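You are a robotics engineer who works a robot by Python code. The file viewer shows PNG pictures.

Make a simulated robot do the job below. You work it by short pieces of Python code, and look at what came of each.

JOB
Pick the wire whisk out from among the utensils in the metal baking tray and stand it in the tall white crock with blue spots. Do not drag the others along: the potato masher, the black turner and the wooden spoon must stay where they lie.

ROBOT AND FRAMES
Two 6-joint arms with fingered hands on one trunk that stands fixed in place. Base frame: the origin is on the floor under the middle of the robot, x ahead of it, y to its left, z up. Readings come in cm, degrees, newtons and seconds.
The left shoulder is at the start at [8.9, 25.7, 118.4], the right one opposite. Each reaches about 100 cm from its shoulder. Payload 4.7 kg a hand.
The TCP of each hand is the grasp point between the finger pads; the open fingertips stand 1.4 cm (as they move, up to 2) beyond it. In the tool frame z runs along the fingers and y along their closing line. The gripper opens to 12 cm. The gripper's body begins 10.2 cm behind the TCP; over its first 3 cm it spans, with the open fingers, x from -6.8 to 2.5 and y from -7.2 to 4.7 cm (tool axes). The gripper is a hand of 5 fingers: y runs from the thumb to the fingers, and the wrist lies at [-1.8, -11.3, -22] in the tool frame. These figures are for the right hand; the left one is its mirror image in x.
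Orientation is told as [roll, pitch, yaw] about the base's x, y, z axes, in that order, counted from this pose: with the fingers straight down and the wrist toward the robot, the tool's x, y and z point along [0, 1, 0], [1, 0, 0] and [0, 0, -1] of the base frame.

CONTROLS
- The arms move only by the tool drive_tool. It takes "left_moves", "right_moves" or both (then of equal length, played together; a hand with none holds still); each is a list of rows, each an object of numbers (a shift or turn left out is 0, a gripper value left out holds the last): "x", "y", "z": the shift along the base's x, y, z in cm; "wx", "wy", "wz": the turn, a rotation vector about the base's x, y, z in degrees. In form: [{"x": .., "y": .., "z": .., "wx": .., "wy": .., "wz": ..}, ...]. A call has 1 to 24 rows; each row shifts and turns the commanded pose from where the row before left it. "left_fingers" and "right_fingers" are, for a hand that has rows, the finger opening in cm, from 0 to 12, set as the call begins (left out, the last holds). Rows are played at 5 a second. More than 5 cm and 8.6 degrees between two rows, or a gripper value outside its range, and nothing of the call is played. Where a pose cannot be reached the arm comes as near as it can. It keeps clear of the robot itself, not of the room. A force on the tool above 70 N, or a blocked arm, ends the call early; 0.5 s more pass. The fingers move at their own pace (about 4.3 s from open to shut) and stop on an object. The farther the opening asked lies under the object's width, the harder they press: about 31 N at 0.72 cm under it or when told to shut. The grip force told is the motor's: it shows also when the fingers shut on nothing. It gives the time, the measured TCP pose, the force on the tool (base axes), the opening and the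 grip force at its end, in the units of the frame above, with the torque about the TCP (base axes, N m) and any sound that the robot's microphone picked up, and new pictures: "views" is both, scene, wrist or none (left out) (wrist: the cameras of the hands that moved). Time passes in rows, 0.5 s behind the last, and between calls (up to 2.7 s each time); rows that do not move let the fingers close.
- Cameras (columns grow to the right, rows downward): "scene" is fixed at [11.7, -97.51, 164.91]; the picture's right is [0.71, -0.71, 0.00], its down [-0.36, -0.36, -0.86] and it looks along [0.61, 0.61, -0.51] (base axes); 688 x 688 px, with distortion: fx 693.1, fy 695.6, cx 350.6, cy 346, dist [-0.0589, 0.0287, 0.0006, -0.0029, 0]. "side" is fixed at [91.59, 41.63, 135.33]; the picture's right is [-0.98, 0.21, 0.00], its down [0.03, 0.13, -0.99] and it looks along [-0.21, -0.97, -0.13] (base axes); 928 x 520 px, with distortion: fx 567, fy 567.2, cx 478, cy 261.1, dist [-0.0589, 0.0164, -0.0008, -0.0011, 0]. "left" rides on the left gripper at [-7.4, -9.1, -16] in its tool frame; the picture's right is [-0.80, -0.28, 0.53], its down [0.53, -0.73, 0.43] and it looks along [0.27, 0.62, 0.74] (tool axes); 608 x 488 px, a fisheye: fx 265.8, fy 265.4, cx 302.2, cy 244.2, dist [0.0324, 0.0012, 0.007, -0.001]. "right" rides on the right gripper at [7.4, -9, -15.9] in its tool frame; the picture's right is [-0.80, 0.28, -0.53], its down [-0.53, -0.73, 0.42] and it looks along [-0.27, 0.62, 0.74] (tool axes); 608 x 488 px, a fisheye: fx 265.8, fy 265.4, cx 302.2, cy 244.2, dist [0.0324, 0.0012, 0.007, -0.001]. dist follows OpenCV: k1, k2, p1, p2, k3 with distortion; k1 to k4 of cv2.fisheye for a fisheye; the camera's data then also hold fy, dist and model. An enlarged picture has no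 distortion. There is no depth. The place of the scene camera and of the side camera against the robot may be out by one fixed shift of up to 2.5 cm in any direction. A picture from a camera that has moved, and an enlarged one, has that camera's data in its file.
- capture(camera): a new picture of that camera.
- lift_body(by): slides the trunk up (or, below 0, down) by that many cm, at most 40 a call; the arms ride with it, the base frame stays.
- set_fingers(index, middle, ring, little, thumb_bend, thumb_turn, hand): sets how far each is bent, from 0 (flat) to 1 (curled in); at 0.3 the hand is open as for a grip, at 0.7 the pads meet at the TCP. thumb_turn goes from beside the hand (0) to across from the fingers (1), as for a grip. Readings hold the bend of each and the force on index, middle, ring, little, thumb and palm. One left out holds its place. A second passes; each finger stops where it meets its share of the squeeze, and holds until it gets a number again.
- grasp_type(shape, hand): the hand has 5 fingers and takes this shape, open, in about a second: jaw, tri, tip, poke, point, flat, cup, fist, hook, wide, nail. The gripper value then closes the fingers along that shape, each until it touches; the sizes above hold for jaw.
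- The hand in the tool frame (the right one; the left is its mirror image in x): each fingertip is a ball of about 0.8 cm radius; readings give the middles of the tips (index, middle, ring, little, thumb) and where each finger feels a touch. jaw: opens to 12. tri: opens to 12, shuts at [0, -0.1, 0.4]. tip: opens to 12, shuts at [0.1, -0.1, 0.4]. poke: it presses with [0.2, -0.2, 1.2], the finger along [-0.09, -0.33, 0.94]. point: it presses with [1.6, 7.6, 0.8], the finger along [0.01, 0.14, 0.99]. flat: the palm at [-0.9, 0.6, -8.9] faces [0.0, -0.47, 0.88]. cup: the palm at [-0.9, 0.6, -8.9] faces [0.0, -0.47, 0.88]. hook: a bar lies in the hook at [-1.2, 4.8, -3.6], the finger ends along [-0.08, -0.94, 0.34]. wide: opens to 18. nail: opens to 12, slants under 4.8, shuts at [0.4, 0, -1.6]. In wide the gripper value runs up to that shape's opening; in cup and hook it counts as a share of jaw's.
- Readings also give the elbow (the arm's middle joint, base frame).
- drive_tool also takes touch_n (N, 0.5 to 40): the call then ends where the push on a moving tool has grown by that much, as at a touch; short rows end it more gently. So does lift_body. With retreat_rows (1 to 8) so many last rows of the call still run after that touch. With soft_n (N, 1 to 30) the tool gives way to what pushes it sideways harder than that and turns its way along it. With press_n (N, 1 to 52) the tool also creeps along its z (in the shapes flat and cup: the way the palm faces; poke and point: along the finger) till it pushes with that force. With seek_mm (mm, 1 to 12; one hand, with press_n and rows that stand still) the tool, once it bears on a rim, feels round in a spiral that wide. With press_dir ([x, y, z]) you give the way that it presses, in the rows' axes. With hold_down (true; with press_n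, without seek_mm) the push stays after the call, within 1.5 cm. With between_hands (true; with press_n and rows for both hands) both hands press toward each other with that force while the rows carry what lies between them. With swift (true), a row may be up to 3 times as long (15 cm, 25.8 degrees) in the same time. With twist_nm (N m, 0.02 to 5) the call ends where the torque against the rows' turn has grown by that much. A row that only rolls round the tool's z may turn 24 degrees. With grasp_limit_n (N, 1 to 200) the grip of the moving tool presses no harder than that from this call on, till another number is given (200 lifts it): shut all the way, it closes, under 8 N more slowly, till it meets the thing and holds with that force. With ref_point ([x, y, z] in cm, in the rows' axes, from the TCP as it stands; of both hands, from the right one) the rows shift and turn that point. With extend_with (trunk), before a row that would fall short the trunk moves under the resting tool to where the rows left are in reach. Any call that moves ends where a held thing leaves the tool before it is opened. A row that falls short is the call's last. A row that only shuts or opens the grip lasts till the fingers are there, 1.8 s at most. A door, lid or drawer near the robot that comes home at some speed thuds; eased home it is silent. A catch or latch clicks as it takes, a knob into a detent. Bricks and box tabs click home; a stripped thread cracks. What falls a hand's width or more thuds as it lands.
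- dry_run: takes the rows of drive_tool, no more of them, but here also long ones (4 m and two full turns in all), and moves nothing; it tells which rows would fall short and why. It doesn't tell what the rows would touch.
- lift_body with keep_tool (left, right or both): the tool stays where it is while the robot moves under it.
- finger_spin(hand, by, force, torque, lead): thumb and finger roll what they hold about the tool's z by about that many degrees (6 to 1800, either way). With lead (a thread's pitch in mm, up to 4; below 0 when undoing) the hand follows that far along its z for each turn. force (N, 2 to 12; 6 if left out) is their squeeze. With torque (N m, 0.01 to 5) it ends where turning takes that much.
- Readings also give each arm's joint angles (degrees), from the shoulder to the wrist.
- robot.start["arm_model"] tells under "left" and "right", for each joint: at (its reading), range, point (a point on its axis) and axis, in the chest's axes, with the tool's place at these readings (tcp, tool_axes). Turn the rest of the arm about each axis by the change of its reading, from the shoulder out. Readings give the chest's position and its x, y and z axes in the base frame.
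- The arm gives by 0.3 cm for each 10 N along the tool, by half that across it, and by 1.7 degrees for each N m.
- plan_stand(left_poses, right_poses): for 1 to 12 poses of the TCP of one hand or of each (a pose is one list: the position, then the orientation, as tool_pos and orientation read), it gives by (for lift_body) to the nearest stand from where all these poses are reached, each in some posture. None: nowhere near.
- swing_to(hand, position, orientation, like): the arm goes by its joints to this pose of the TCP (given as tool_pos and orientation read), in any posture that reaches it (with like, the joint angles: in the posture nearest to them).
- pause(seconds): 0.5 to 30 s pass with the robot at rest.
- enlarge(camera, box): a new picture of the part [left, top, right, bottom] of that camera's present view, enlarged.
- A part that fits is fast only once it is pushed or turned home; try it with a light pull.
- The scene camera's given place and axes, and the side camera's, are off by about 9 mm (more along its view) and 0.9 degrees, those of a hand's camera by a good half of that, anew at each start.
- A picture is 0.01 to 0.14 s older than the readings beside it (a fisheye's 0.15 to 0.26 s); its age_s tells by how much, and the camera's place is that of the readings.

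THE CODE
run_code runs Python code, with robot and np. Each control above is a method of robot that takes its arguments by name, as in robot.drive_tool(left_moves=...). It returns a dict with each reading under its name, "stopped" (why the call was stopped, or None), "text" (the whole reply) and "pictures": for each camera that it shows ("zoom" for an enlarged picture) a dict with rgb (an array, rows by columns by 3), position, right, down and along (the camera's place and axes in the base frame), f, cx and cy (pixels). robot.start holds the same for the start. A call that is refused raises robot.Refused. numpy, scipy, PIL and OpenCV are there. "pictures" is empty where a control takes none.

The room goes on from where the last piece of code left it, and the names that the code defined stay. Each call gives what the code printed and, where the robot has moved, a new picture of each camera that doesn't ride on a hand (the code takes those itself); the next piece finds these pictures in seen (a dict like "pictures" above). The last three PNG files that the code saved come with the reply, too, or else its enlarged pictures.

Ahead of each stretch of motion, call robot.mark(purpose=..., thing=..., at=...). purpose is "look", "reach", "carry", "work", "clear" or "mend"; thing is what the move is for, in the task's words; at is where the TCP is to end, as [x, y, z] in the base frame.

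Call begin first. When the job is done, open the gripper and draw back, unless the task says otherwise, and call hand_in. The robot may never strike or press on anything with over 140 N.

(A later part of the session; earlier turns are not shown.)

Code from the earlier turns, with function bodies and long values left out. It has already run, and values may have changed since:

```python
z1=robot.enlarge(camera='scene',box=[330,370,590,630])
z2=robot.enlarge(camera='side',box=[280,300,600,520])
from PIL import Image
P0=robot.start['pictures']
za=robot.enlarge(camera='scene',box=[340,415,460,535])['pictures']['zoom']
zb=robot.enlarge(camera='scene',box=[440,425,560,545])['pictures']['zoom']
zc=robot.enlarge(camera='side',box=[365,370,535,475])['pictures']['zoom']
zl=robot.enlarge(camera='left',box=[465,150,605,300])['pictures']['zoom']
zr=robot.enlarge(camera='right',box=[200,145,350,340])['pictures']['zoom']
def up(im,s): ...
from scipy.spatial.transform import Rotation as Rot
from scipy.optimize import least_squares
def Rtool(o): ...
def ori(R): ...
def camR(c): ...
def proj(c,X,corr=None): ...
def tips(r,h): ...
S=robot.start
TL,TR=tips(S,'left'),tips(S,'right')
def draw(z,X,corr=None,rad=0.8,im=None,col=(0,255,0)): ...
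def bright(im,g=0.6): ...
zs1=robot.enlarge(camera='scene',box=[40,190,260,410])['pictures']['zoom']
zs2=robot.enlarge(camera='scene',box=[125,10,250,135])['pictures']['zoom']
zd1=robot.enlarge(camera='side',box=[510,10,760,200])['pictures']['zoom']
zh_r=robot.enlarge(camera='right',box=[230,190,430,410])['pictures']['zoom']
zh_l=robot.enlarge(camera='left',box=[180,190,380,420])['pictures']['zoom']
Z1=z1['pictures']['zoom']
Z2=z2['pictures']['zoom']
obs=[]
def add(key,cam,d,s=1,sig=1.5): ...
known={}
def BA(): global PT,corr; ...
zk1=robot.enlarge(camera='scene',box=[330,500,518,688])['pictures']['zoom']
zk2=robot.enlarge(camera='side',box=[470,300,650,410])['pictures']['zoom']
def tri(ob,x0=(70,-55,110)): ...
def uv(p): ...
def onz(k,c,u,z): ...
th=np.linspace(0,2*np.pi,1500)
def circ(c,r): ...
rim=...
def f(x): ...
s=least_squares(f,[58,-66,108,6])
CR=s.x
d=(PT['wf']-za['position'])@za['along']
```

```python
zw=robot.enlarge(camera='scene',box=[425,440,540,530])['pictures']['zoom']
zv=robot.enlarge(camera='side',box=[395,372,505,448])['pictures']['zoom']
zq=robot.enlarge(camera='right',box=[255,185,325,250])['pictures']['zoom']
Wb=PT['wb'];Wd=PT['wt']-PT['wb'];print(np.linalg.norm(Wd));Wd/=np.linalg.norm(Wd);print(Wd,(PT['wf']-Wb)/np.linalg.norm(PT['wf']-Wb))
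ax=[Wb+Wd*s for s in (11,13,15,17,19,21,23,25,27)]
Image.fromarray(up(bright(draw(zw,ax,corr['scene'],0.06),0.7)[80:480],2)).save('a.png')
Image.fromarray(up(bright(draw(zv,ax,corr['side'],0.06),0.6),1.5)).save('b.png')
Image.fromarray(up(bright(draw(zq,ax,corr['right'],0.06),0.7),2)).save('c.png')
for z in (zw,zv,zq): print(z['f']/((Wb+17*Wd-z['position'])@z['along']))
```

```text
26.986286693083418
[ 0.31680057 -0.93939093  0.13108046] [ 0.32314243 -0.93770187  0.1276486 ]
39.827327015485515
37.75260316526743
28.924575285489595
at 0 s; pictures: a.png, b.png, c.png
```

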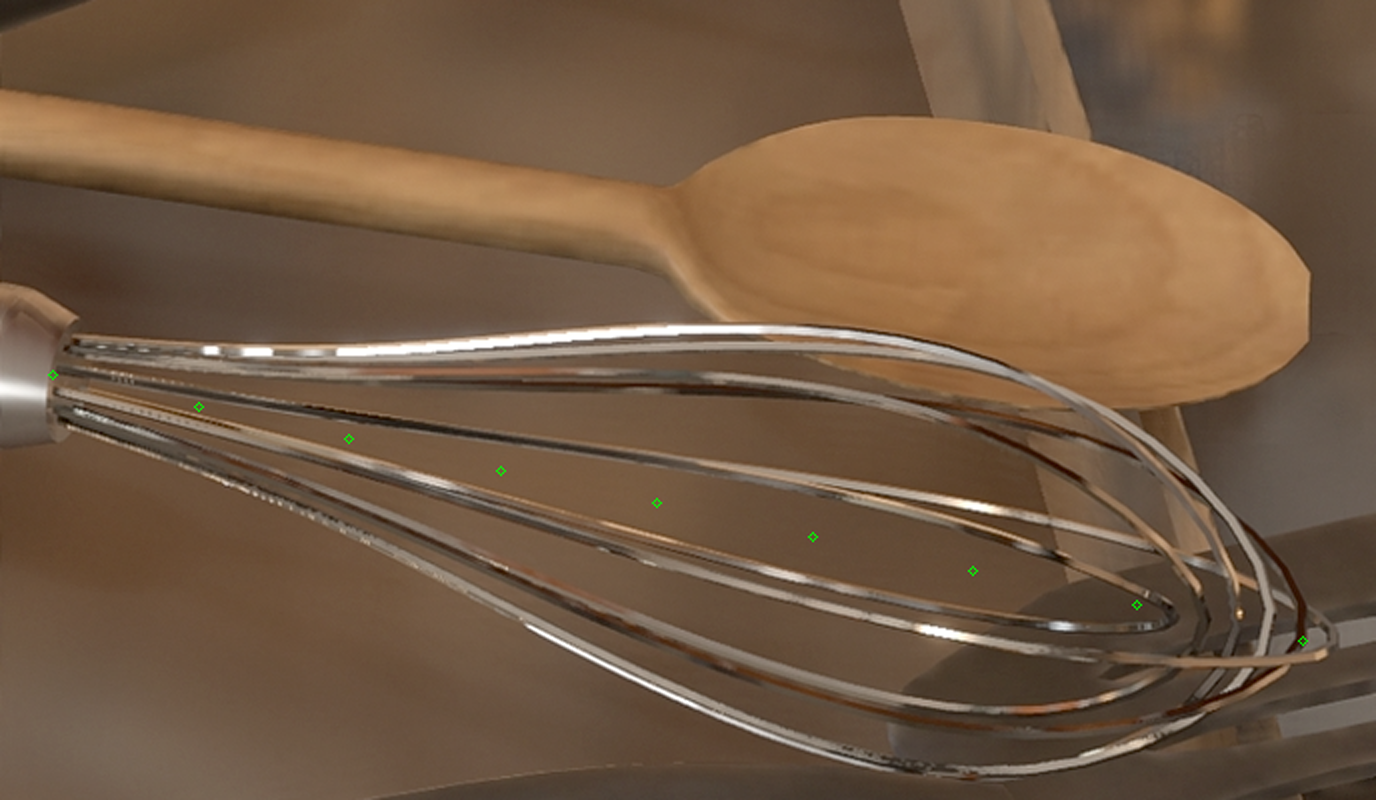

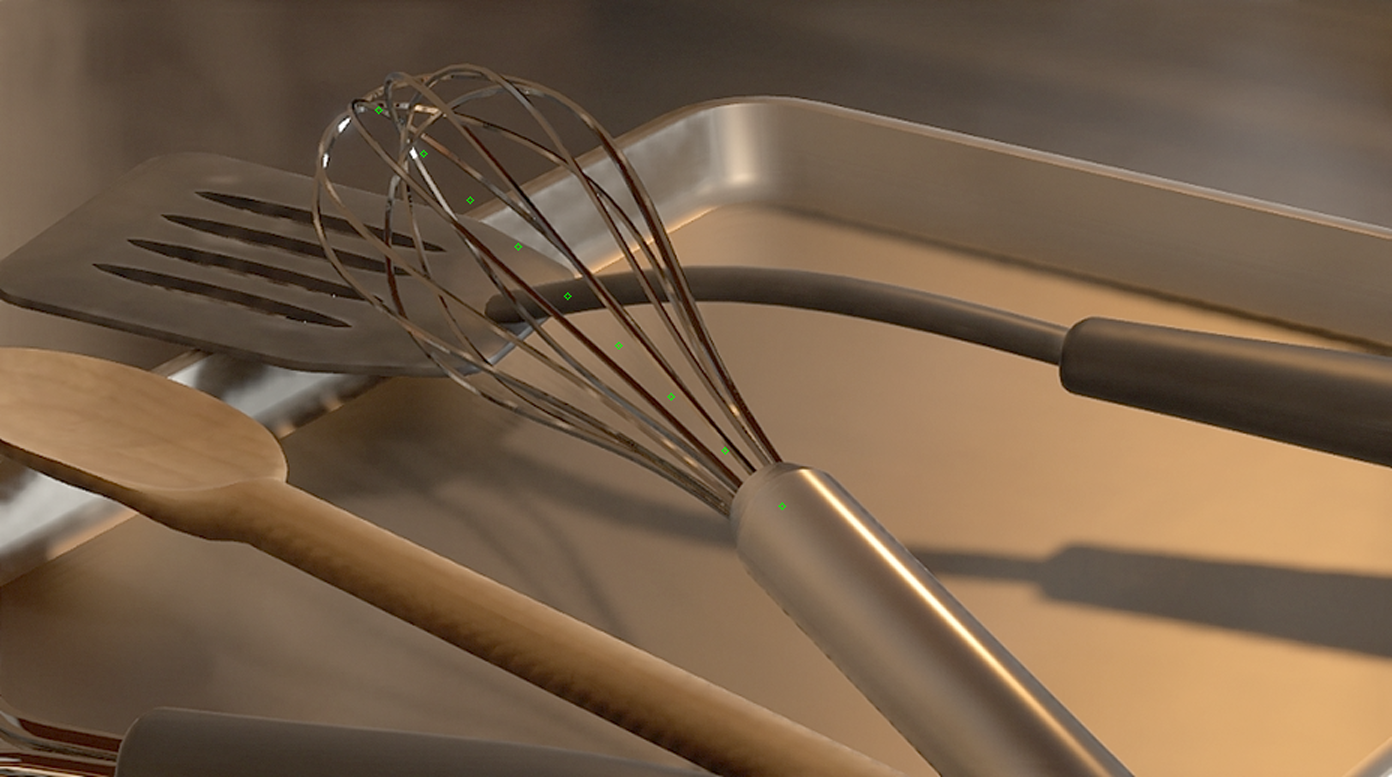

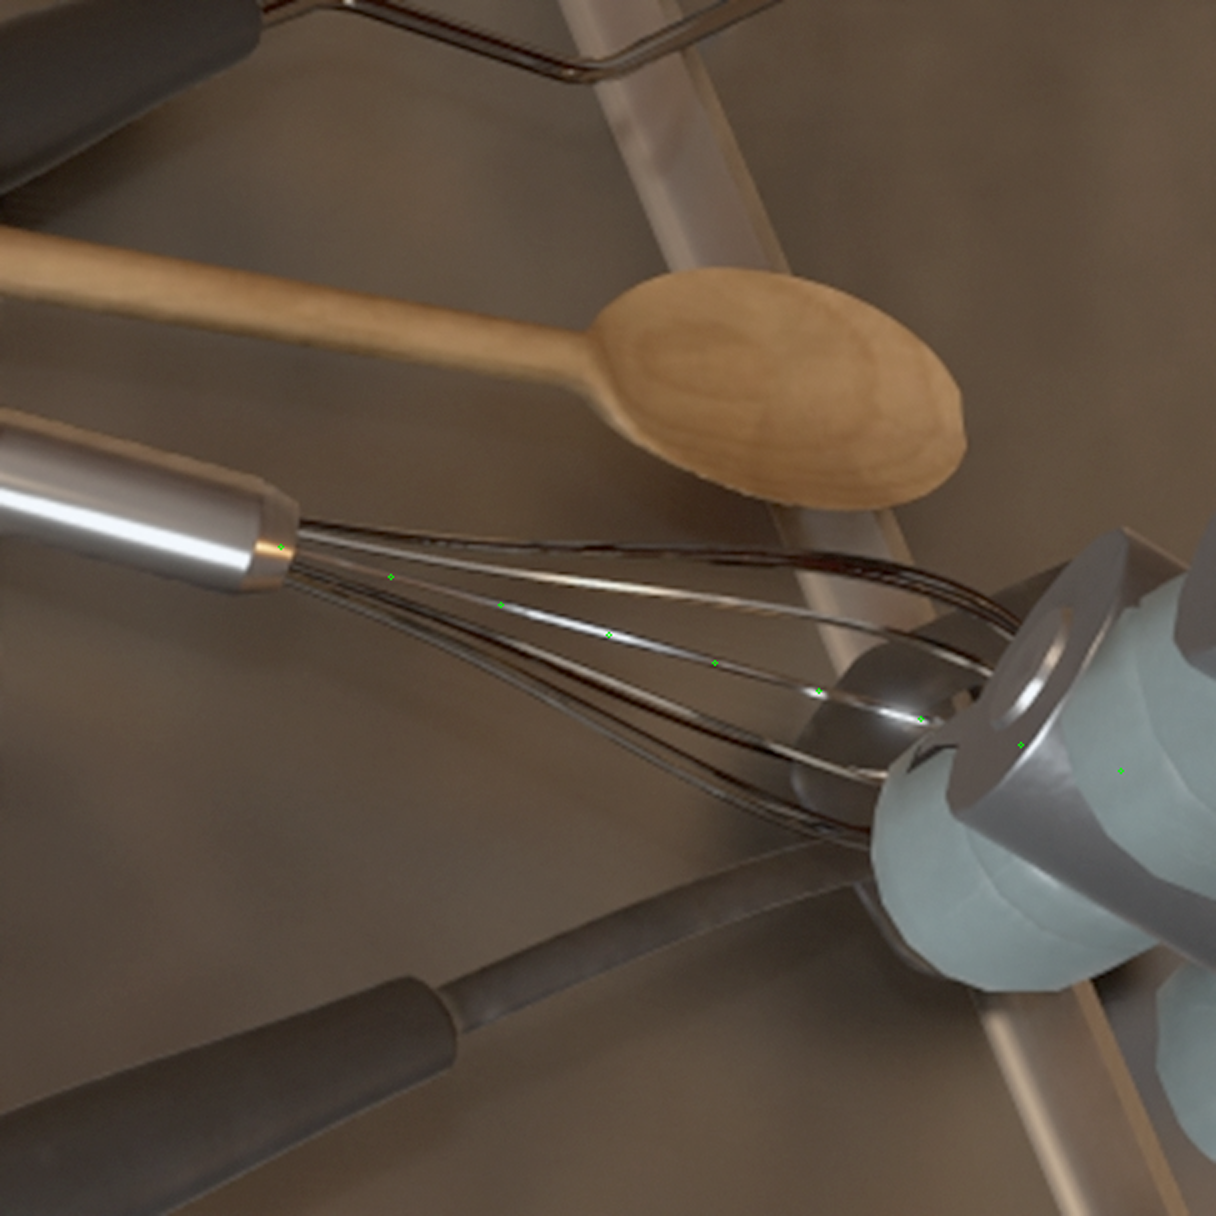

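```python
AM=S['arm_model']['right'];CP=np.array(S['chest position']);CA=np.array(S['chest axes']).T
def fk(q):
    R=np.eye(3);t=np.zeros(3);pts=[]
    for a,p,axx,qq in zip(AM['at'],AM['point'],AM['axis'],q):
        p=np.array(p);pts.append(CP+CA@(R@p+t))
        Rj=Rot.from_rotvec(np.array(axx)*np.radians(qq-a)).as_matrix()
        t=t+R@(p-Rj@p);R=R@Rj
    return CP+CA@(R@AM['tcp']+t),CA@R@np.array(AM['tool_axes']).T,np.array(pts)
def ik(p,R,q0):
    idx=[0,1,3,4,5,6]
    def f(x):
        q=np.zeros(7);q[idx]=x;a,b,_=fk(q)
        return np.r_[a-p,30*Rot.from_matrix(b@R.T).as_rotvec()]
    s=least_squares(f,np.array(q0)[idx]);q=np.zeros(7);q[idx]=s.x;return q,np.linalg.norm(s.fun)
def slerp(Ra,Rb,t): return Rot.from_rotvec(Rot.from_matrix(Rb@Ra.T).as_rotvec()*t).as_matrix()@Ra
def rows(p,R,path):
    out=[]
    for a,b in path:
        d=a-p;w=Rot.from_matrix(b@R.T).as_rotvec(degrees=True)
        out.append(dict(zip(['x','y','z','wx','wy','wz'],map(float,np.r_[d,w]))));p,R=a,b
    print('max step',max(np.linalg.norm([r['x'],r['y'],r['z']]) for r in out).round(2),max(np.linalg.norm([r['wx'],r['wy'],r['wz']]) for r in out).round(2))
    return out
def bez(P,t):
    P=[np.array(p,float) for p in P]
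    while len(P)>1: P=[a*(1-t)+b*t for a,b in zip(P,P[1:])]
    return P[0]
def ss(t): t=np.clip(t,0,1);return t*t*(3-2*t)
def check(path,q,ev=3):
    for i,(p,R) in enumerate(path):
        q,e=ik(p,R,q)
        if i%ev==0 or i==len(path)-1:
            pts=fk(q)[2];print(i,p.round(1),q.round(0),round(e,2),'elbow',uv(pts[3]),'wrist',uv(pts[5]))
    return q
gx=-Wd;gy=np.cross([0,0,-1],gx);gy/=np.linalg.norm(gy);gz=np.cross(gx,gy);RG=np.c_[gx,gy,gz]
G=Wb+16.5*Wd;print(G,ori(RG))
p0=np.array(S['right_tool_pos']);Rs=Rtool(S['right_orientation'])
PRE=G-7*gz
N=20
path1=[(bez([p0,p0+[18,-1,-8],PRE-12*gz,PRE],ss(i/N)),slerp(Rs,RG,ss(i/N/0.9))) for i in range(1,N+1)]
q=check(path1+[(G,RG)],S['right_joint angles'])
def Rplace(psi,lean):
    h=np.array([np.cos(np.radians(psi)),np.sin(np.radians(psi)),0]);l=np.radians(lean)
    z=h*np.cos(l)-np.array([0,0,np.sin(l)]);x=-(h*np.sin(l)+np.array([0,0,np.cos(l)]))
    return np.c_[x,np.cross(z,x),z],h
for psi in(-71,-55,-90):
    RP,h=Rplace(psi,15);F=CR[:3]+h*3+[0,0,2.5];print(psi)
    check([(bez([G,G+[0,0,25],F+[0,0,21],F+[0,0,20]],t),slerp(RG,RP,t)) for t in np.linspace(0,1,13)]+[(F+[0,0,z],RP) for z in (13,6,0)],q)
print(robot.dry_run(right_moves=rows(p0,Rs,path1+[(G,RG)]))['text'])
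```

```text
[ 78.58660306 -53.83646623  95.31915646] [-7.53203229e+00 -1.27222187e-14  1.86361845e+01]
0 [ 35.4 -48.4 136. ] [ 51. 122.   0. 107. 121. -94.  28.] 0.0 elbow [ 46.4 -42.9 137.1] wrist [ 52.5 -18.5 158. ]
3 [ 40.8 -48.7 133.4] [ 37. 127.   0. 106. 122. -80.  21.] 0.0 elbow [ 45.  -41.5 140.2] wrist [ 56.6 -14.9 155.5]
6 [ 51.1 -49.4 128.1] [  8. 139.   0. 100. 135. -53.   4.] 0.0 elbow [ 43.8 -33.4 147.7] wrist [ 64.6  -8.2 150.2]
9 [ 63.2 -50.5 120.7] [-22. 153.   0.  87. 168. -36. -29.] 0.0 elbow [ 47.8 -18.7 150.1] wrist [ 74.   -0.5 142.7]
12 [ 72.8 -51.6 112.6] [-45. 163.   0.  71. 200. -36. -56.] 0.0 elbow [ 53.3  -7.3 144.7] wrist [ 81.8   5.4 134.7]
15 [ 77.4 -52.5 106. ] [-58. 167.   0.  60. 214. -38. -67.] 0.0 elbow [ 56.6  -2.6 138.6] wrist [ 85.8   7.9 128.1]
18 [ 78.3 -52.9 102.5] [-63. 168.   0.  58. 219. -37. -72.] 0.0 elbow [ 57.7  -1.5 136.1] wrist [ 86.7   8.2 124.6]
20 [ 78.6 -53.8  95.3] [-70. 170.   0.  57. 230. -35. -81.] 0.0 elbow [ 59.3  -0.3 131.7] wrist [ 87.6   7.8 117.4]
-71
0 [ 78.6 -53.8  95.3] [-70. 170.   0.  57. 230. -35. -81.] 0.0 elbow [ 59.3  -0.3 131.7] wrist [ 87.6   7.8 117.4]
3 [ 75.1 -56.  111.3] [-46. 164.   0.  74. 192. -21. -62.] 0.0 elbow [ 53.3  -6.1 144.3] wrist [ 81.    6.6 132.1]
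6 [ 67.3 -60.9 121.9] [-24. 154.   0.  90. 115. -19.  -8.] 0.0 elbow [ 48.4 -17.8 149.8] wrist [ 73.8   0.2 139.7]
9 [ 59.6 -65.7 127.7] [ -2. 137.   0. 106.  69. -39.  11.] 0.0 elbow [ 47.4 -32.  146. ] wrist [ 67.7  -6.7 140.9]
12 [ 56.1 -67.9 129.1] [ 20. 110.   0. 118.  43. -68.  -4.] 0.24 elbow [ 54.2 -39.9 130.9] wrist [ 64.1  -9.2 136.6]
15 [ 56.1 -67.9 109.1] [  2.  90.   0. 127.  15. -72.   4.] 0.0 elbow [ 56.7 -41.4 115.6] wrist [ 64.   -9.5 116.5]
-55
0 [ 78.6 -53.8  95.3] [-70. 170.   0.  57. 230. -35. -81.] 0.0 elbow [ 59.3  -0.3 131.7] wrist [ 87.6   7.8 117.4]
3 [ 75.2 -56.  111.3] [-46. 163.   0.  75. 202. -21. -75.] 0.0 elbow [ 53.6  -7.1 144.2] wrist [ 81.3   5.3 131.7]
6 [ 67.7 -60.7 121.9] [-22. 149.   0.  91. 127. -14. -27.] 0.0 elbow [ 49.1 -20.7 148.8] wrist [ 74.5  -2.4 139.2]
9 [ 60.2 -65.4 127.7] [  9. 123.   0. 105.  73. -39. -10.] 0.0 elbow [ 50.3 -37.9 138.9] wrist [ 68.8 -10.8 140.5]
12 [ 56.8 -67.6 129.1] [ 20. 110.   0. 112.  53. -54. -16.] 4.1 elbow [ 54.2 -39.9 130.9] wrist [ 66.5 -10.4 138.1]
15 [ 56.8 -67.6 109.1] [-17. 110.   0. 123.   1. -48.  32.] 2.31 elbow [ 54.6 -40.3 128.9] wrist [ 65.8 -12.6 115.4]
-90
0 [ 78.6 -53.8  95.3] [-70. 170.   0.  57. 230. -35. -81.] 0.0 elbow [ 59.3  -0.3 131.7] wrist [ 87.6   7.8 117.4]
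3 [ 74.9 -56.1 111.3] [-46. 166.   0.  73. 181. -22. -48.] 0.0 elbow [ 53.   -4.8 144.2] wrist [ 80.8   8.1 132.5]
6 [ 66.8 -61.  121.9] [-26. 159.   0.  88. 113. -26.   2.] 0.0 elbow [ 47.7 -14.1 150.4] wrist [ 73.6   3.4 140.2]
9 [ 58.8 -65.9 127.7] [-11. 149.   0. 103.  73. -44.  23.] 0.0 elbow [ 45.6 -24.1 150.5] wrist [ 67.6  -1.7 141.3]
12 [ 55.1 -68.1 129.1] [ -9. 145.   0. 114.  49. -62.  34.] 0.0 elbow [ 46.4 -26.8 149.2] wrist [ 64.4  -2.5 136.5]
15 [ 55.1 -68.1 109.1] [-40. 152.   0. 121.  28. -69.  74.] 0.0 elbow [ 54.1 -15.2 144.9] wrist [ 64.4  -2.5 116.5]
max step 7.0 1.67
right hand would fall short: row 9, 10, 11, 12, 13, 14, 15, 16, 17, 18, 19, 20, 21 (row 9: joint 2 at its end (1 is at the shoulder); short by 1.7 cm and 1.0 degrees; another posture of the arm reaches the last pose; with extend_with the robot looks for a place from which the rows are in reach)
right fingertips at the last pose, as now bent (base frame): [[84.7, -51.0, 94.9], [85.3, -52.9, 95.1], [86.0, -54.7, 95.9], [86.3, -56.2, 98.3], [71.9, -56.0, 95.1]]
at 0 s; pictures: scene, side
```

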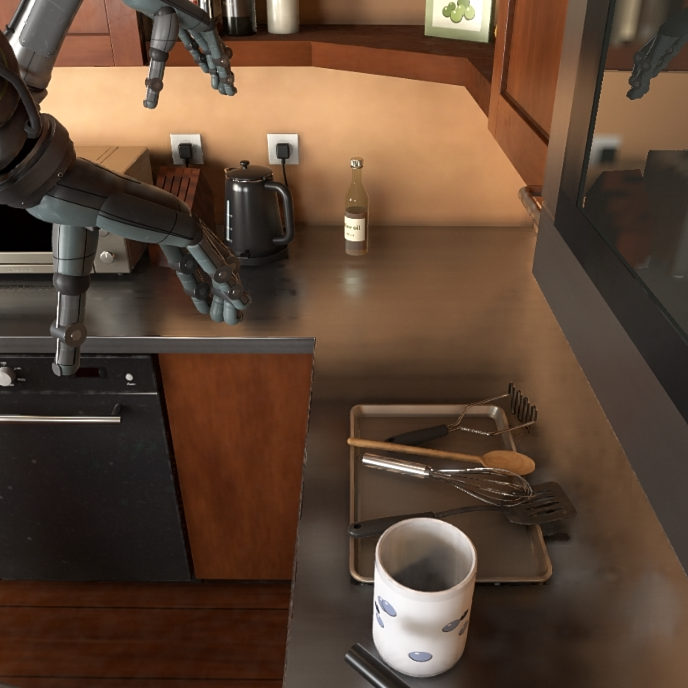

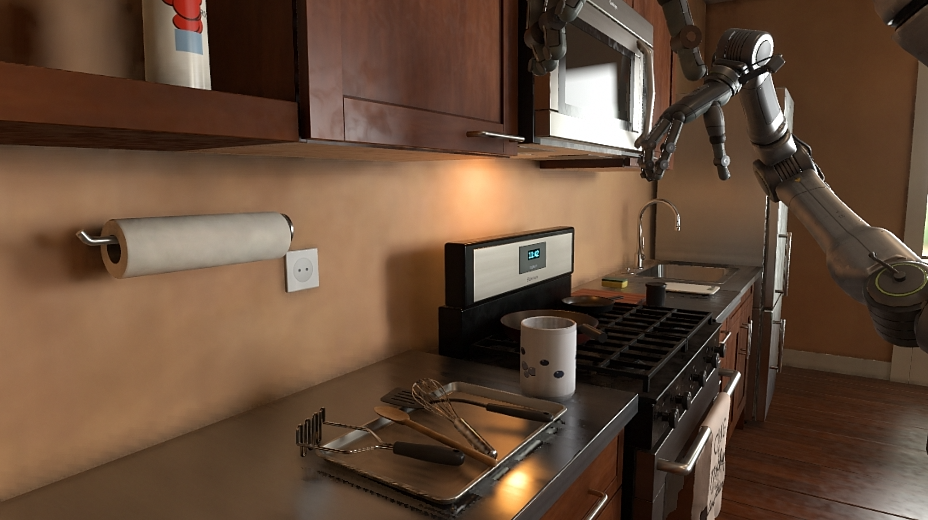

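```python
RNG=np.array(AM['range'])
def allik(p,R,dz=0,n=30):
    rs=np.random.RandomState(0);out=[]
    for _ in range(n):
        q,e=ik(p-[0,0,dz],R,rs.uniform(RNG[:,0],RNG[:,1]));q=(q+180)%360-180
        if e<0.05 and np.all(q>=RNG[:,0]-1e-6) and np.all(q<=RNG[:,1]+1e-6) and not any(abs(q-o).max()<2 for o in out): out.append(q)
    return out
def show(n,p,R,dz):
    for q in allik(p,R,dz,14): print(n,dz,q.round(0),'elbow',uv(fk(q)[2][3]+[0,0,dz]))
for dz in (0,12,25):
    show('start',p0+[0,0,0],Rs,dz)
    show('grasp',G,RG,dz)
    for psi in (-71,-90):
        RP,h=Rplace(psi,15);F=CR[:3]+h*3+[0,0,2.5]
        show('place%d'%psi,F,RP,dz);show('above%d'%psi,F+[0,0,19],RP,dz)
```

```text
start 0 [  52.  122.    0.  107.  -59.   95. -151.] elbow [ 46.5 -43.  136.9]
grasp 0 [  49.   48.    0.   69. -131.   86.  159.] elbow [ 65.3 -10.4 101.8]
grasp 0 [ 49.  48.   0.  69.  49. -86. -21.] elbow [ 65.3 -10.4 101.8]
place-71 0 [-29. 129.   0. 125.   6. -62.  55.] elbow [ 54.6 -31.2 139.1]
place-71 0 [  2.  90.   0. 127.  15. -72.   4.] elbow [ 56.7 -41.4 115.6]
place-90 0 [  21.   66.    0.  125.    1. -101.  -19.] elbow [ 60.6 -31.1 100.9]
above-90 0 [-10. 144.   0. 114.  48. -62.  35.] elbow [ 46.8 -26.6 149. ]
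above-90 0 [  46.   75.    0.  118.   16. -110.  -30.] elbow [ 65.3 -26.7 113.4]
grasp 12 [  42.   43.    0.   66. -133.   75.  155.] elbow [ 62.6 -11.1 107.7]
grasp 12 [ 42.  43.   0.  66.  47. -75. -25.] elbow [ 62.6 -11.  107.7]
place-71 12 [ -1.  68.   0. 124.  -1. -69.  -8.] elbow [ 53.8 -40.1 111.3]
place-90 12 [ 11.  53.   0. 122. -14. -90. -19.] elbow [ 54.9 -30.7 102.7]
above-90 12 [  29.   72.    0.  124.    9. -105.  -20.] elbow [ 62.7 -30.5 118.5]
grasp 25 [ 38.  37.   0.  54.  45. -61. -34.] elbow [ 59.9  -9.6 116.3]
grasp 25 [  38.   37.    0.   54. -135.   61.  146.] elbow [ 59.9  -9.6 116.3]
place-71 25 [ -5.  49.   0. 115. -16. -55. -14.] elbow [ 46.7 -37.  112.2]
place-71 25 [ -5.  49.   0. 115. 164.  55. 166.] elbow [ 46.7 -37.  112.2]
above-71 25 [-46. 141.   0. 124.  -2. -68.  76.] elbow [ 57.3 -22.6 164.7]
above-71 25 [  1.  79.   0. 127.   7. -72.  -3.] elbow [ 56.  -41.  131.9]
place-90 25 [  4.  39.   0. 112. -28. -74. -16.] elbow [ 47.2 -28.9 107.4]
place-90 25 [  4.  39.   0. 112. 152.  74. 164.] elbow [ 47.2 -28.9 107.4]
above-90 25 [ 15.  60.   0. 124.  -6. -96. -19.] elbow [ 58.1 -31.  120.7]
at 0 s; pictures: none, as the robot has not moved
```

```python
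def crockdist(pts):
    best=99
    for a,b in ((pts[3],pts[4]),(pts[4],pts[5])):
        for t in np.linspace(0,1,15):
            p=a+(b-a)*t;best=min(best,np.hypot(max(0,np.linalg.norm(p[:2]-CR[:2])-5.7),max(0,p[2]-CR[2])))
    return round(best,1)
qs=np.array(S['right_joint angles'])
PRE=G-10*gz
for dz in (0,20):
    D=np.array([0,0,dz]);q1,e=ik(PRE-D,RG,[45,45,0,66,47,-80,-25]);print(dz,q1.round(1),e)
    for t in np.linspace(0,1,11):
        p,R,pts=fk(qs+(q1-qs)*t);p=p+D;pts=pts+D
        a=p0+D;d=(PRE-a)/np.linalg.norm(PRE-a)
        print(round(t,1),'tcp',uv(p),ori(R).round(0),'off',np.linalg.norm(np.cross(p-a,d)).round(1),'elbow',uv(pts[3]),'wrist',uv(pts[5]),crockdist(pts))
for dz in (0,10,15,20,25):
    D=np.array([0,0,dz]);q1,e=ik(G-D,RG,[45,45,0,66,47,-80,-25]);print(dz,crockdist(fk(q1)[2]+D))
D=np.array([0,0,20])
for psi in(-71,-85):
    RP,h=Rplace(psi,15);F=CR[:3]+h*3+[0,0,2.5];print(psi)
    check([(bez([G,G+[0,0,25],F+[0,0,21],F+[0,0,19]],t)-D,slerp(RG,RP,t)) for t in np.linspace(0,1,13)]+[(F+[0,0,z]-D,RP) for z in (13,6,0)]+[(F-D-RP[:,2]*k,RP) for k in (4,8,12)],q1)
```

```text
0 [ 58.   49.8   0.   69.5  49.3 -94.3 -18.4] 6.6436696458896986e-09
0.0 tcp [ 58.5  -9.6 136.4] [-0. -0.  0.] off 0.2 elbow [ 46.  -43.2 137.2] wrist [ 51.7 -18.9 158.4] 56.2
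0.1 tcp [ 63.8  -8.5 136.1] [-0. -4.  3.] off 3.4 elbow [ 50.3 -41.7 134.4] wrist [ 56.4 -19.1 157.3] 51.3
0.2 tcp [ 69.   -7.1 135.1] [-1. -7.  5.] off 6.4 elbow [ 54.3 -39.6 131.4] wrist [ 61.2 -18.7 155.7] 46.1
0.3 tcp [ 74.   -5.3 133.5] [-1. -9.  7.] off 8.8 elbow [ 57.8 -37.  128.3] wrist [ 66.  -17.7 153.5] 40.8
0.4 tcp [ 78.7  -3.2 131.1] [ -2. -10.   8.] off 10.4 elbow [ 60.9 -33.9 125.1] wrist [ 70.5 -16.  150.8] 35.4
0.5 tcp [ 82.9  -0.6 128.1] [ -2. -11.   9.] off 11.2 elbow [ 63.4 -30.4 121.9] wrist [ 74.7 -13.6 147.6] 29.9
0.6 tcp [ 86.5   2.4 124.4] [ -3. -10.  11.] off 11.0 elbow [ 65.3 -26.5 118.7] wrist [ 78.5 -10.5 144.1] 24.4
0.7 tcp [ 89.4   5.8 120.2] [-4. -9. 12.] off 9.8 elbow [ 66.6 -22.3 115.7] wrist [ 81.7  -6.6 140.2] 19.1
0.8 tcp [ 91.4   9.7 115.5] [-5. -7. 14.] off 7.6 elbow [ 67.3 -17.8 112.7] wrist [ 84.1  -2.2 136.1] 14.1
0.9 tcp [ 92.5  13.8 110.4] [-6. -4. 16.] off 4.3 elbow [ 67.4 -13.2 109.9] wrist [ 85.8   2.9 131.7] 10.1
1.0 tcp [ 92.5  18.1 105.2] [-8.  0. 19.] off 0.0 elbow [ 66.7  -8.5 107.3] wrist [ 86.4   8.4 127.3] 7.9
20 [ 41.7  43.1   0.   69.9  46.  -77.8 -22.1] 5.085340210257272e-14
0.0 tcp [ 58.5  -9.6 156.4] [-0. -0.  0.] off 0.2 elbow [ 46.  -43.2 157.2] wrist [ 51.7 -18.9 178.4] 69.4
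0.1 tcp [ 64.6  -7.7 155.3] [ 0. -4.  3.] off 4.2 elbow [ 50.8 -41.4 154.1] wrist [ 57.5 -18.5 176.5] 64.0
0.2 tcp [ 70.5  -5.5 153.2] [ 0. -7.  6.] off 8.1 elbow [ 55.1 -39.2 150.6] wrist [ 63.2 -17.5 173.8] 58.3
0.3 tcp [ 76.1  -3.2 150.2] [ 0. -9.  8.] off 11.1 elbow [ 58.7 -36.6 146.7] wrist [ 68.7 -16.  170.2] 52.5
0.4 tcp [ 81.4  -0.7 146.2] [ -0. -11.   9.] off 13.3 elbow [ 61.6 -33.6 142.4] wrist [ 73.8 -14.  165.8] 46.5
0.5 tcp [ 85.9   2.  141.2] [ -1. -11.  10.] off 14.3 elbow [ 63.8 -30.2 138. ] wrist [ 78.3 -11.4 160.6] 40.6
0.6 tcp [ 89.6   5.  135.2] [ -2. -11.  11.] off 14.2 elbow [ 65.3 -26.7 133.4] wrist [ 82.   -8.3 154.8] 34.8
0.7 tcp [ 92.3   8.1 128.4] [-3. -9. 12.] off 12.7 elbow [ 65.8 -22.9 128.8] wrist [ 84.8  -4.7 148.4] 28.9
0.8 tcp [ 93.7  11.3 121. ] [-4. -7. 14.] off 9.8 elbow [ 65.6 -19.  124.3] wrist [ 86.6  -0.7 141.5] 23.2
0.9 tcp [ 93.8  14.7 113.2] [-6. -4. 16.] off 5.5 elbow [ 64.6 -15.1 119.9] wrist [ 87.1   3.7 134.5] 17.8
1.0 tcp [ 92.5  18.1 105.2] [-8.  0. 19.] off 0.0 elbow [ 62.7 -11.1 115.9] wrist [ 86.4   8.4 127.3] 13.7
0 3.9
10 6.0
15 7.5
20 9.1
25 10.7
-71
0 [ 78.6 -53.8  75.3] [ 39.  39.   0.  60.  45. -67. -30.] 0.0 elbow [ 60.8 -10.5  92.7] wrist [87.6  7.8 97.4]
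3 [ 75.1 -56.   91.3] [ 38.  47.   0.  87.  36. -82. -20.] 0.0 elbow [ 62.6 -15.1  95.8] wrist [ 81.    6.6 112.1]
6 [ 67.3 -60.9 101.8] [ 32.  61.   0. 106.  36. -87. -17.] 0.0 elbow [ 63.2 -24.7 101. ] wrist [ 73.8   0.2 119.5]
9 [ 59.6 -65.7 107.3] [ 17.  81.   0. 120.  33. -77.  -6.] 0.0 elbow [ 59.8 -36.9 110.4] wrist [ 67.7  -6.7 120.4]
12 [ 56.1 -67.9 108.1] [  2.  88.   0. 127.  13. -72.   2.] 0.0 elbow [ 56.7 -41.4 114.1] wrist [ 64.   -9.5 115.5]
15 [ 56.1 -67.9  89.1] [ -4.  56.   0. 119. -11. -61. -12.] 0.0 elbow [ 49.6 -38.4  91.1] wrist [64.  -9.5 96.5]
18 [ 52.3 -57.   92.2] [ -0.  43.   0. 137. -15. -79. -28.] 0.0 elbow [ 46.6 -32.2  83.7] wrist [53.6 -4.4 99.6]
-85
0 [ 78.6 -53.8  75.3] [ 39.  39.   0.  60.  45. -67. -30.] 0.0 elbow [ 60.8 -10.5  92.7] wrist [87.6  7.8 97.4]
3 [ 75.  -56.1  91.3] [ 39.  46.   0.  86.  32. -85. -18.] 0.0 elbow [ 62.7 -14.   95.7] wrist [ 80.8   7.7 112.4]
6 [ 67.  -61.  101.8] [ 35.  57.   0. 105.  28. -95. -15.] 0.0 elbow [ 63.7 -21.4  99.9] wrist [ 73.6   2.5 120. ]
9 [ 59.  -65.9 107.3] [ 25.  71.   0. 119.  24. -95. -11.] 0.0 elbow [ 61.9 -31.2 104.9] wrist [ 67.5  -3.  120.7]
12 [ 55.4 -68.1 108.1] [ 16.  70.   0. 126.   5. -95. -14.] 0.0 elbow [ 59.6 -34.1 102.6] wrist [ 64.1  -4.3 115.5]
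15 [ 55.4 -68.1  89.1] [  3.  47.   0. 118. -19. -76. -17.] 0.0 elbow [ 49.9 -32.1  86.4] wrist [64.1 -4.3 96.5]
18 [ 54.4 -56.6  92.2] [ 10.  29.   0. 130. -30. -88. -36.] 0.0 elbow [ 46.1 -20.7  79.1] wrist [55.2  3.1 99.6]
at 0 s; pictures: none, as the robot has not moved
```

```python
PRE=np.array([76.0,-50.8,107.0])
q1,e=ik(PRE,RG,[55,48,0,70,47,-90,-20]);print(q1.round(1),e)
for t in np.linspace(0,1,11):
    p,R,pts=fk(qs+(q1-qs)*t)
    print(round(t,1),'tcp',uv(p),'knuckle',uv(p+R@[-6,5,-10]),'wrist',uv(pts[5]),crockdist(pts))
robot.mark(purpose='reach',thing='wire whisk',at=[float(v) for v in G])
r=robot.grasp_type(shape='tri',hand='right');print(r['text'])
```

```text
[ 57.   50.8   0.   76.4  50.9 -98.1 -13.6] 5.958321817787488e-14
0.0 tcp [ 58.5  -9.6 136.4] knuckle [ 66.3 -10.3 146.5] wrist [ 51.7 -18.9 158.4] 56.2
0.1 tcp [ 63.4  -8.5 135.7] knuckle [ 70.8  -9.2 146.1] wrist [ 56.2 -18.8 157.1] 51.3
0.2 tcp [ 68.3  -7.1 134.5] knuckle [ 75.3  -7.7 145.1] wrist [ 60.7 -18.2 155.4] 46.2
0.3 tcp [ 72.8  -5.3 132.7] knuckle [ 79.6  -5.9 143.5] wrist [ 65.  -17.  153.2] 41.0
0.4 tcp [ 77.1  -3.1 130.4] knuckle [ 83.6  -3.6 141.2] wrist [ 69.2 -15.2 150.6] 35.7
0.5 tcp [ 80.9  -0.5 127.5] knuckle [ 87.3  -0.9 138.4] wrist [ 73.1 -12.8 147.6] 30.3
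0.6 tcp [ 84.2   2.5 124.1] knuckle [ 90.5   2.4 135.1] wrist [ 76.5  -9.7 144.3] 24.9
0.7 tcp [ 86.8   5.9 120.2] knuckle [ 93.1   6.2 131.2] wrist [ 79.3  -6.  140.7] 19.7
0.8 tcp [ 88.6   9.6 116. ] knuckle [ 95.   10.5 127. ] wrist [ 81.5  -1.8 137. ] 14.9
0.9 tcp [ 89.6  13.6 111.6] knuckle [ 96.   15.2 122.5] wrist [ 83.   3. 133.] 10.9
1.0 tcp [ 89.7  17.8 107. ] knuckle [ 96.   20.2 117.7] wrist [ 83.6   8.2 129.1] 8.7
t: 0.9
left_tool_pos: [70.87, -3.3, 144.21]
left_orientation: [0.1, 0.1, 0.0]
left_wrist_force: [-0.1, 1.0, -0.2]
left_wrist_torque: [-0.02, 0.02, -0.02]
left_grip_width: 11.92
left_finger_force: 0.0
left_shape: jaw
left_bend: [0.3, 0.3, 0.3, 0.3, 0.3, 0.97]
left_finger forces: [0.0, 0.0, 0.0, 0.1, 0.0, 0.0]
left_fingertips: [[-0.69, 6.72, 0.42], [1.27, 6.83, 0.43], [3.28, 6.96, -0.03], [5.15, 6.77, -2.21], [0.01, -6.89, 0.3]]
left_joint angles: [123.9, 8.2, 0.0, 29.8, 13.8, -112.7, 25.2]
left_elbow: [42.25, 11.52, 141.36]
right_tool_pos: [34.95, -48.34, 136.12]
right_orientation: [0.1, 0.1, 0.0]
right_wrist_force: [-0.1, 0.3, -0.3]
right_wrist_torque: [-0.06, 0.02, 0.0]
right_grip_width: 11.84
right_finger_force: 0.0
right_shape: tri
right_bend: [0.31, 0.3, 0.93, 0.92, 0.31, 0.97]
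right_finger forces: [0.0, 0.1, 0.0, 0.0, 0.1, 0.0]
right_fingertips: [[1.02, 6.76, 0.4], [-1.18, 6.83, 0.54], [-3.0, -0.71, -6.28], [-4.42, -0.96, -6.63], [-0.01, -6.88, 0.16]]
right_joint angles: [51.6, 122.5, 0.0, 107.1, 121.5, -94.3, 28.6]
right_elbow: [2.05, -63.2, 137.38]
trunk travel left (down, up): [-62.8, 31.2]
chest position: [0.37, -0.34, 115.1]
chest axes: [[1.0, -0.0001, -0.0031], [0.0001, 1.0, 0.0025], [0.0031, -0.0025, 1.0]]
at 1 s; pictures: scene, side
```

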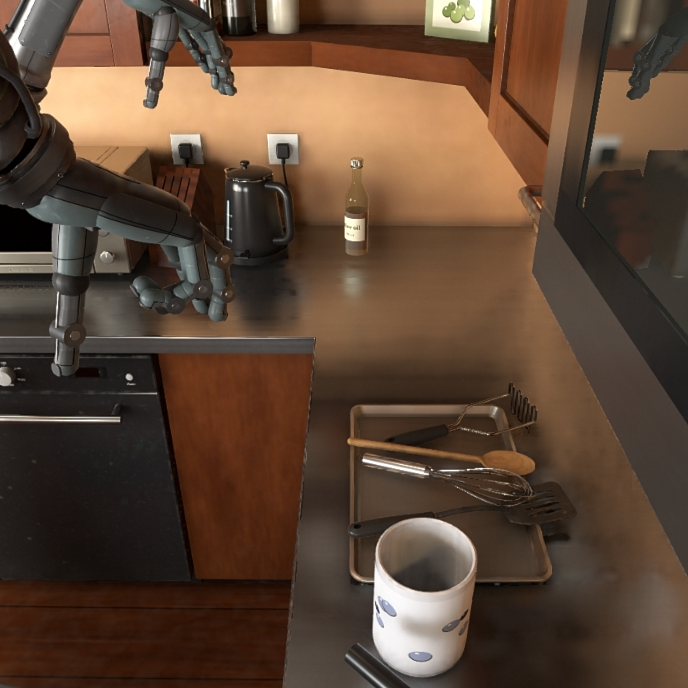

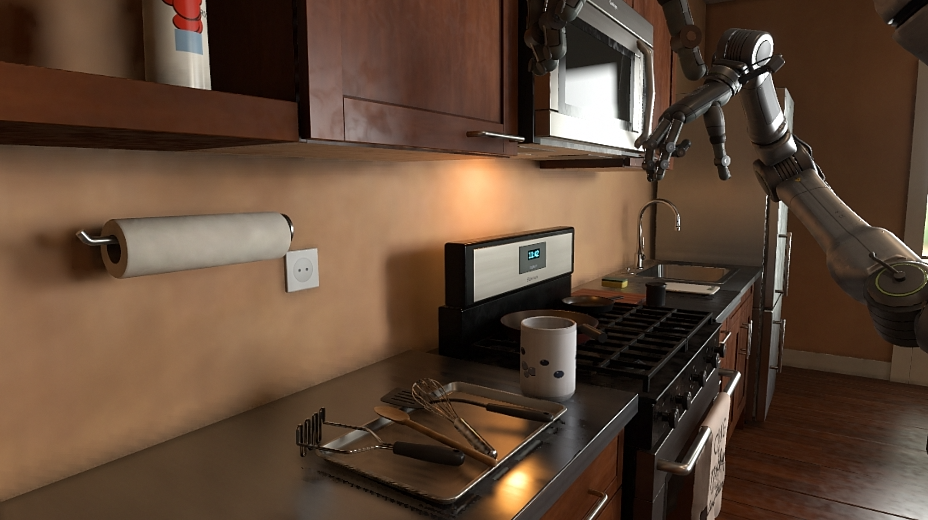

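```python
PRE=np.array([76.2,-50.2,108.0])
q1,e=ik(PRE,RG,q1)
r=robot.swing_to(hand='right',position=PRE.tolist(),orientation=ori(RG).tolist(),like=q1.tolist())
def rep(r):
    print('stopped',r['stopped'])
    print('\n'.join(l for l in r['text'].split('\n') if not l.startswith('left_') and not l.startswith('chest axes')))
rep(r)
```

```text
stopped None
t: 6.4
right_tool_pos: [76.37, -50.22, 107.87]
right_orientation: [-7.7, -0.1, 18.4]
right_wrist_force: [-0.1, 0.2, -0.5]
right_wrist_torque: [-0.06, 0.02, 0.0]
right_grip_width: 11.84
right_finger_force: 0.1
right_shape: tri
right_bend: [0.31, 0.3, 0.95, 0.96, 0.31, 0.97]
right_finger forces: [0.0, 0.0, 0.0, 0.0, 0.0, 0.1]
right_fingertips: [[1.02, 6.76, 0.4], [-1.03, 6.77, 0.59], [-2.99, -0.74, -6.6], [-4.32, -1.05, -7.28], [-0.01, -6.88, 0.16]]
right_joint angles: [58.2, 50.7, 0.0, 77.7, 50.6, -99.7, -12.3]
right_elbow: [41.1, -53.7, 107.85]
trunk travel left (down, up): [-62.8, 31.2]
chest position: [0.53, -0.35, 115.11]
at 6 s; pictures: scene, side
```

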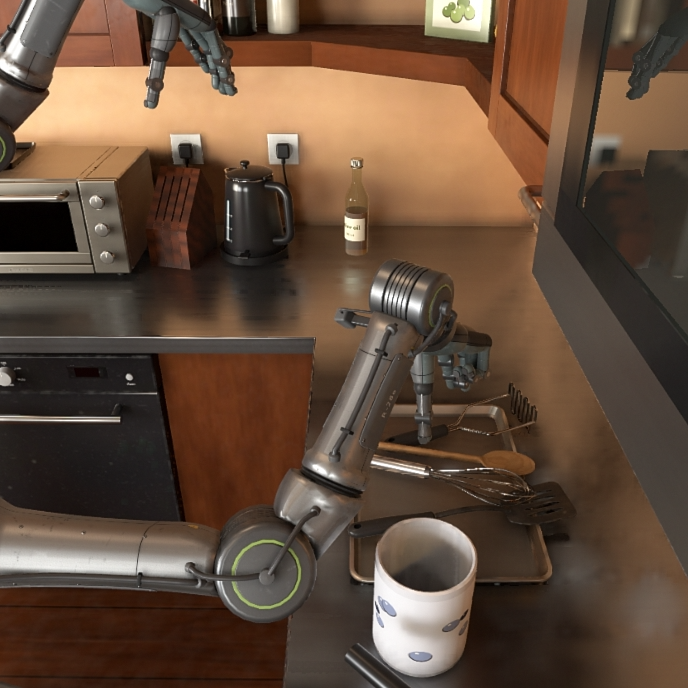

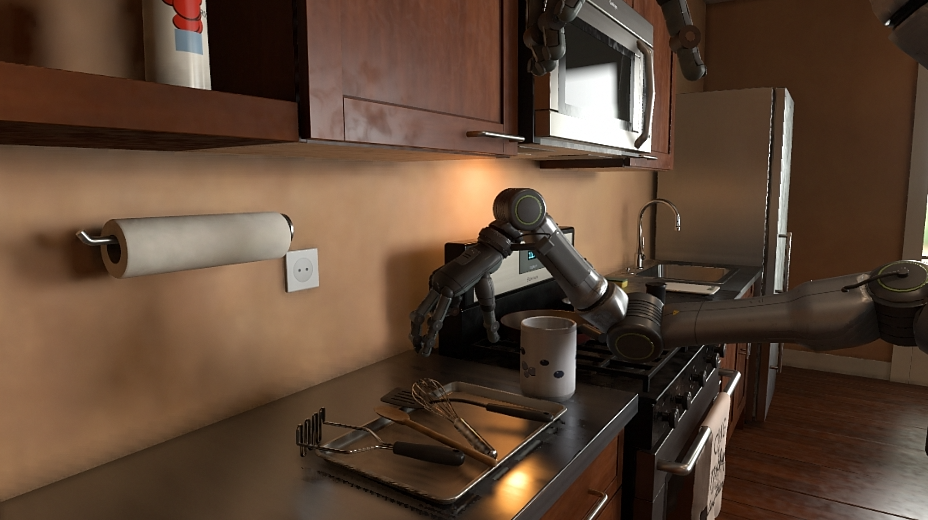

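```python
AMr=AM;AM=S['arm_model']['left'];ql=np.array(S['left_joint angles']);okL=True
for dz in range(2,24,4):
    ql,e=ik(np.array(S['left_tool_pos'])-[0,0,dz],Rtool(S['left_orientation']),ql);print(dz,ql.round(0),round(e,2))
    okL&=bool(e<0.1 and np.all(ql>=RNG[:,0]-1e-6) and np.all(ql<=RNG[:,1]+1e-6))
AM=AMr
r=robot.lift_body(by=22,keep_tool='both' if okL else 'right');rep(r);print(r['left_tool_pos'])
T2=tips(r,'right')
c2=robot.capture(camera='right')['pictures']['right']
pp=proj(c2,[PT['wb'],PT['wt'],PT['st'],PT['tf'],PT['mh']]);print(pp.round(0))
h2=robot.enlarge(camera='right',box=[110,180,370,440])['pictures']['zoom']
s2=robot.enlarge(camera='side',box=[395,290,515,370])['pictures']['zoom']
e2=robot.enlarge(camera='scene',box=[390,335,510,455])['pictures']['zoom']
im=draw(h2,T2,corr['right']);im=draw(h2,list(PT.values())+ax,corr['right'],0.1,im)
Image.fromarray(up(bright(im,0.7),2)).save('a.png')
Image.fromarray(bright(draw(s2,T2,corr['side']))).save('b.png')
Image.fromarray(bright(draw(e2,T2,corr['scene']))).save('c.png')
```

```text
2 [ 120.    7.    0.   37.   13. -115.   26.] 0.0
6 [ 112.    5.    0.   49.   12. -120.   28.] 0.0
10 [ 106.    3.    0.   59.   10. -123.   29.] 0.0
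14 [ 100.    1.    0.   66.    7. -125.   29.] 0.0
18 [  95.   -1.    0.   72.    4. -126.   28.] 0.0
22 [  90.   -3.    0.   77.    1. -126.   27.] 0.0
stopped None
t: 10.1
right_tool_pos: [76.23, -50.25, 107.97]
right_orientation: [-7.5, 0.2, 18.5]
right_wrist_force: [-0.5, -0.2, -0.2]
right_wrist_torque: [0.01, -0.04, -0.02]
right_grip_width: 11.84
right_finger_force: 0.1
right_shape: tri
right_bend: [0.31, 0.3, 0.95, 0.96, 0.31, 0.97]
right_finger forces: [0.1, 0.0, 0.0, 0.0, 0.0, 0.0]
right_fingertips: [[1.02, 6.76, 0.4], [-1.03, 6.77, 0.59], [-2.99, -0.74, -6.6], [-4.32, -1.05, -7.28], [-0.01, -6.88, 0.16]]
right_joint angles: [38.6, 43.3, 0.0, 80.2, 45.3, -81.9, -15.8]
right_elbow: [34.93, -52.77, 116.49]
trunk travel left (down, up): [-84.8, 9.2]
chest position: [0.68, -0.37, 137.03]
[70.94, -3.35, 165.98]
[[142. 259.]
 [333. 364.]
 [327. 306.]
 [225. 389.]
 [184. 235.]]
at 10 s; pictures: scene, side, a.png, b.png, c.png
```

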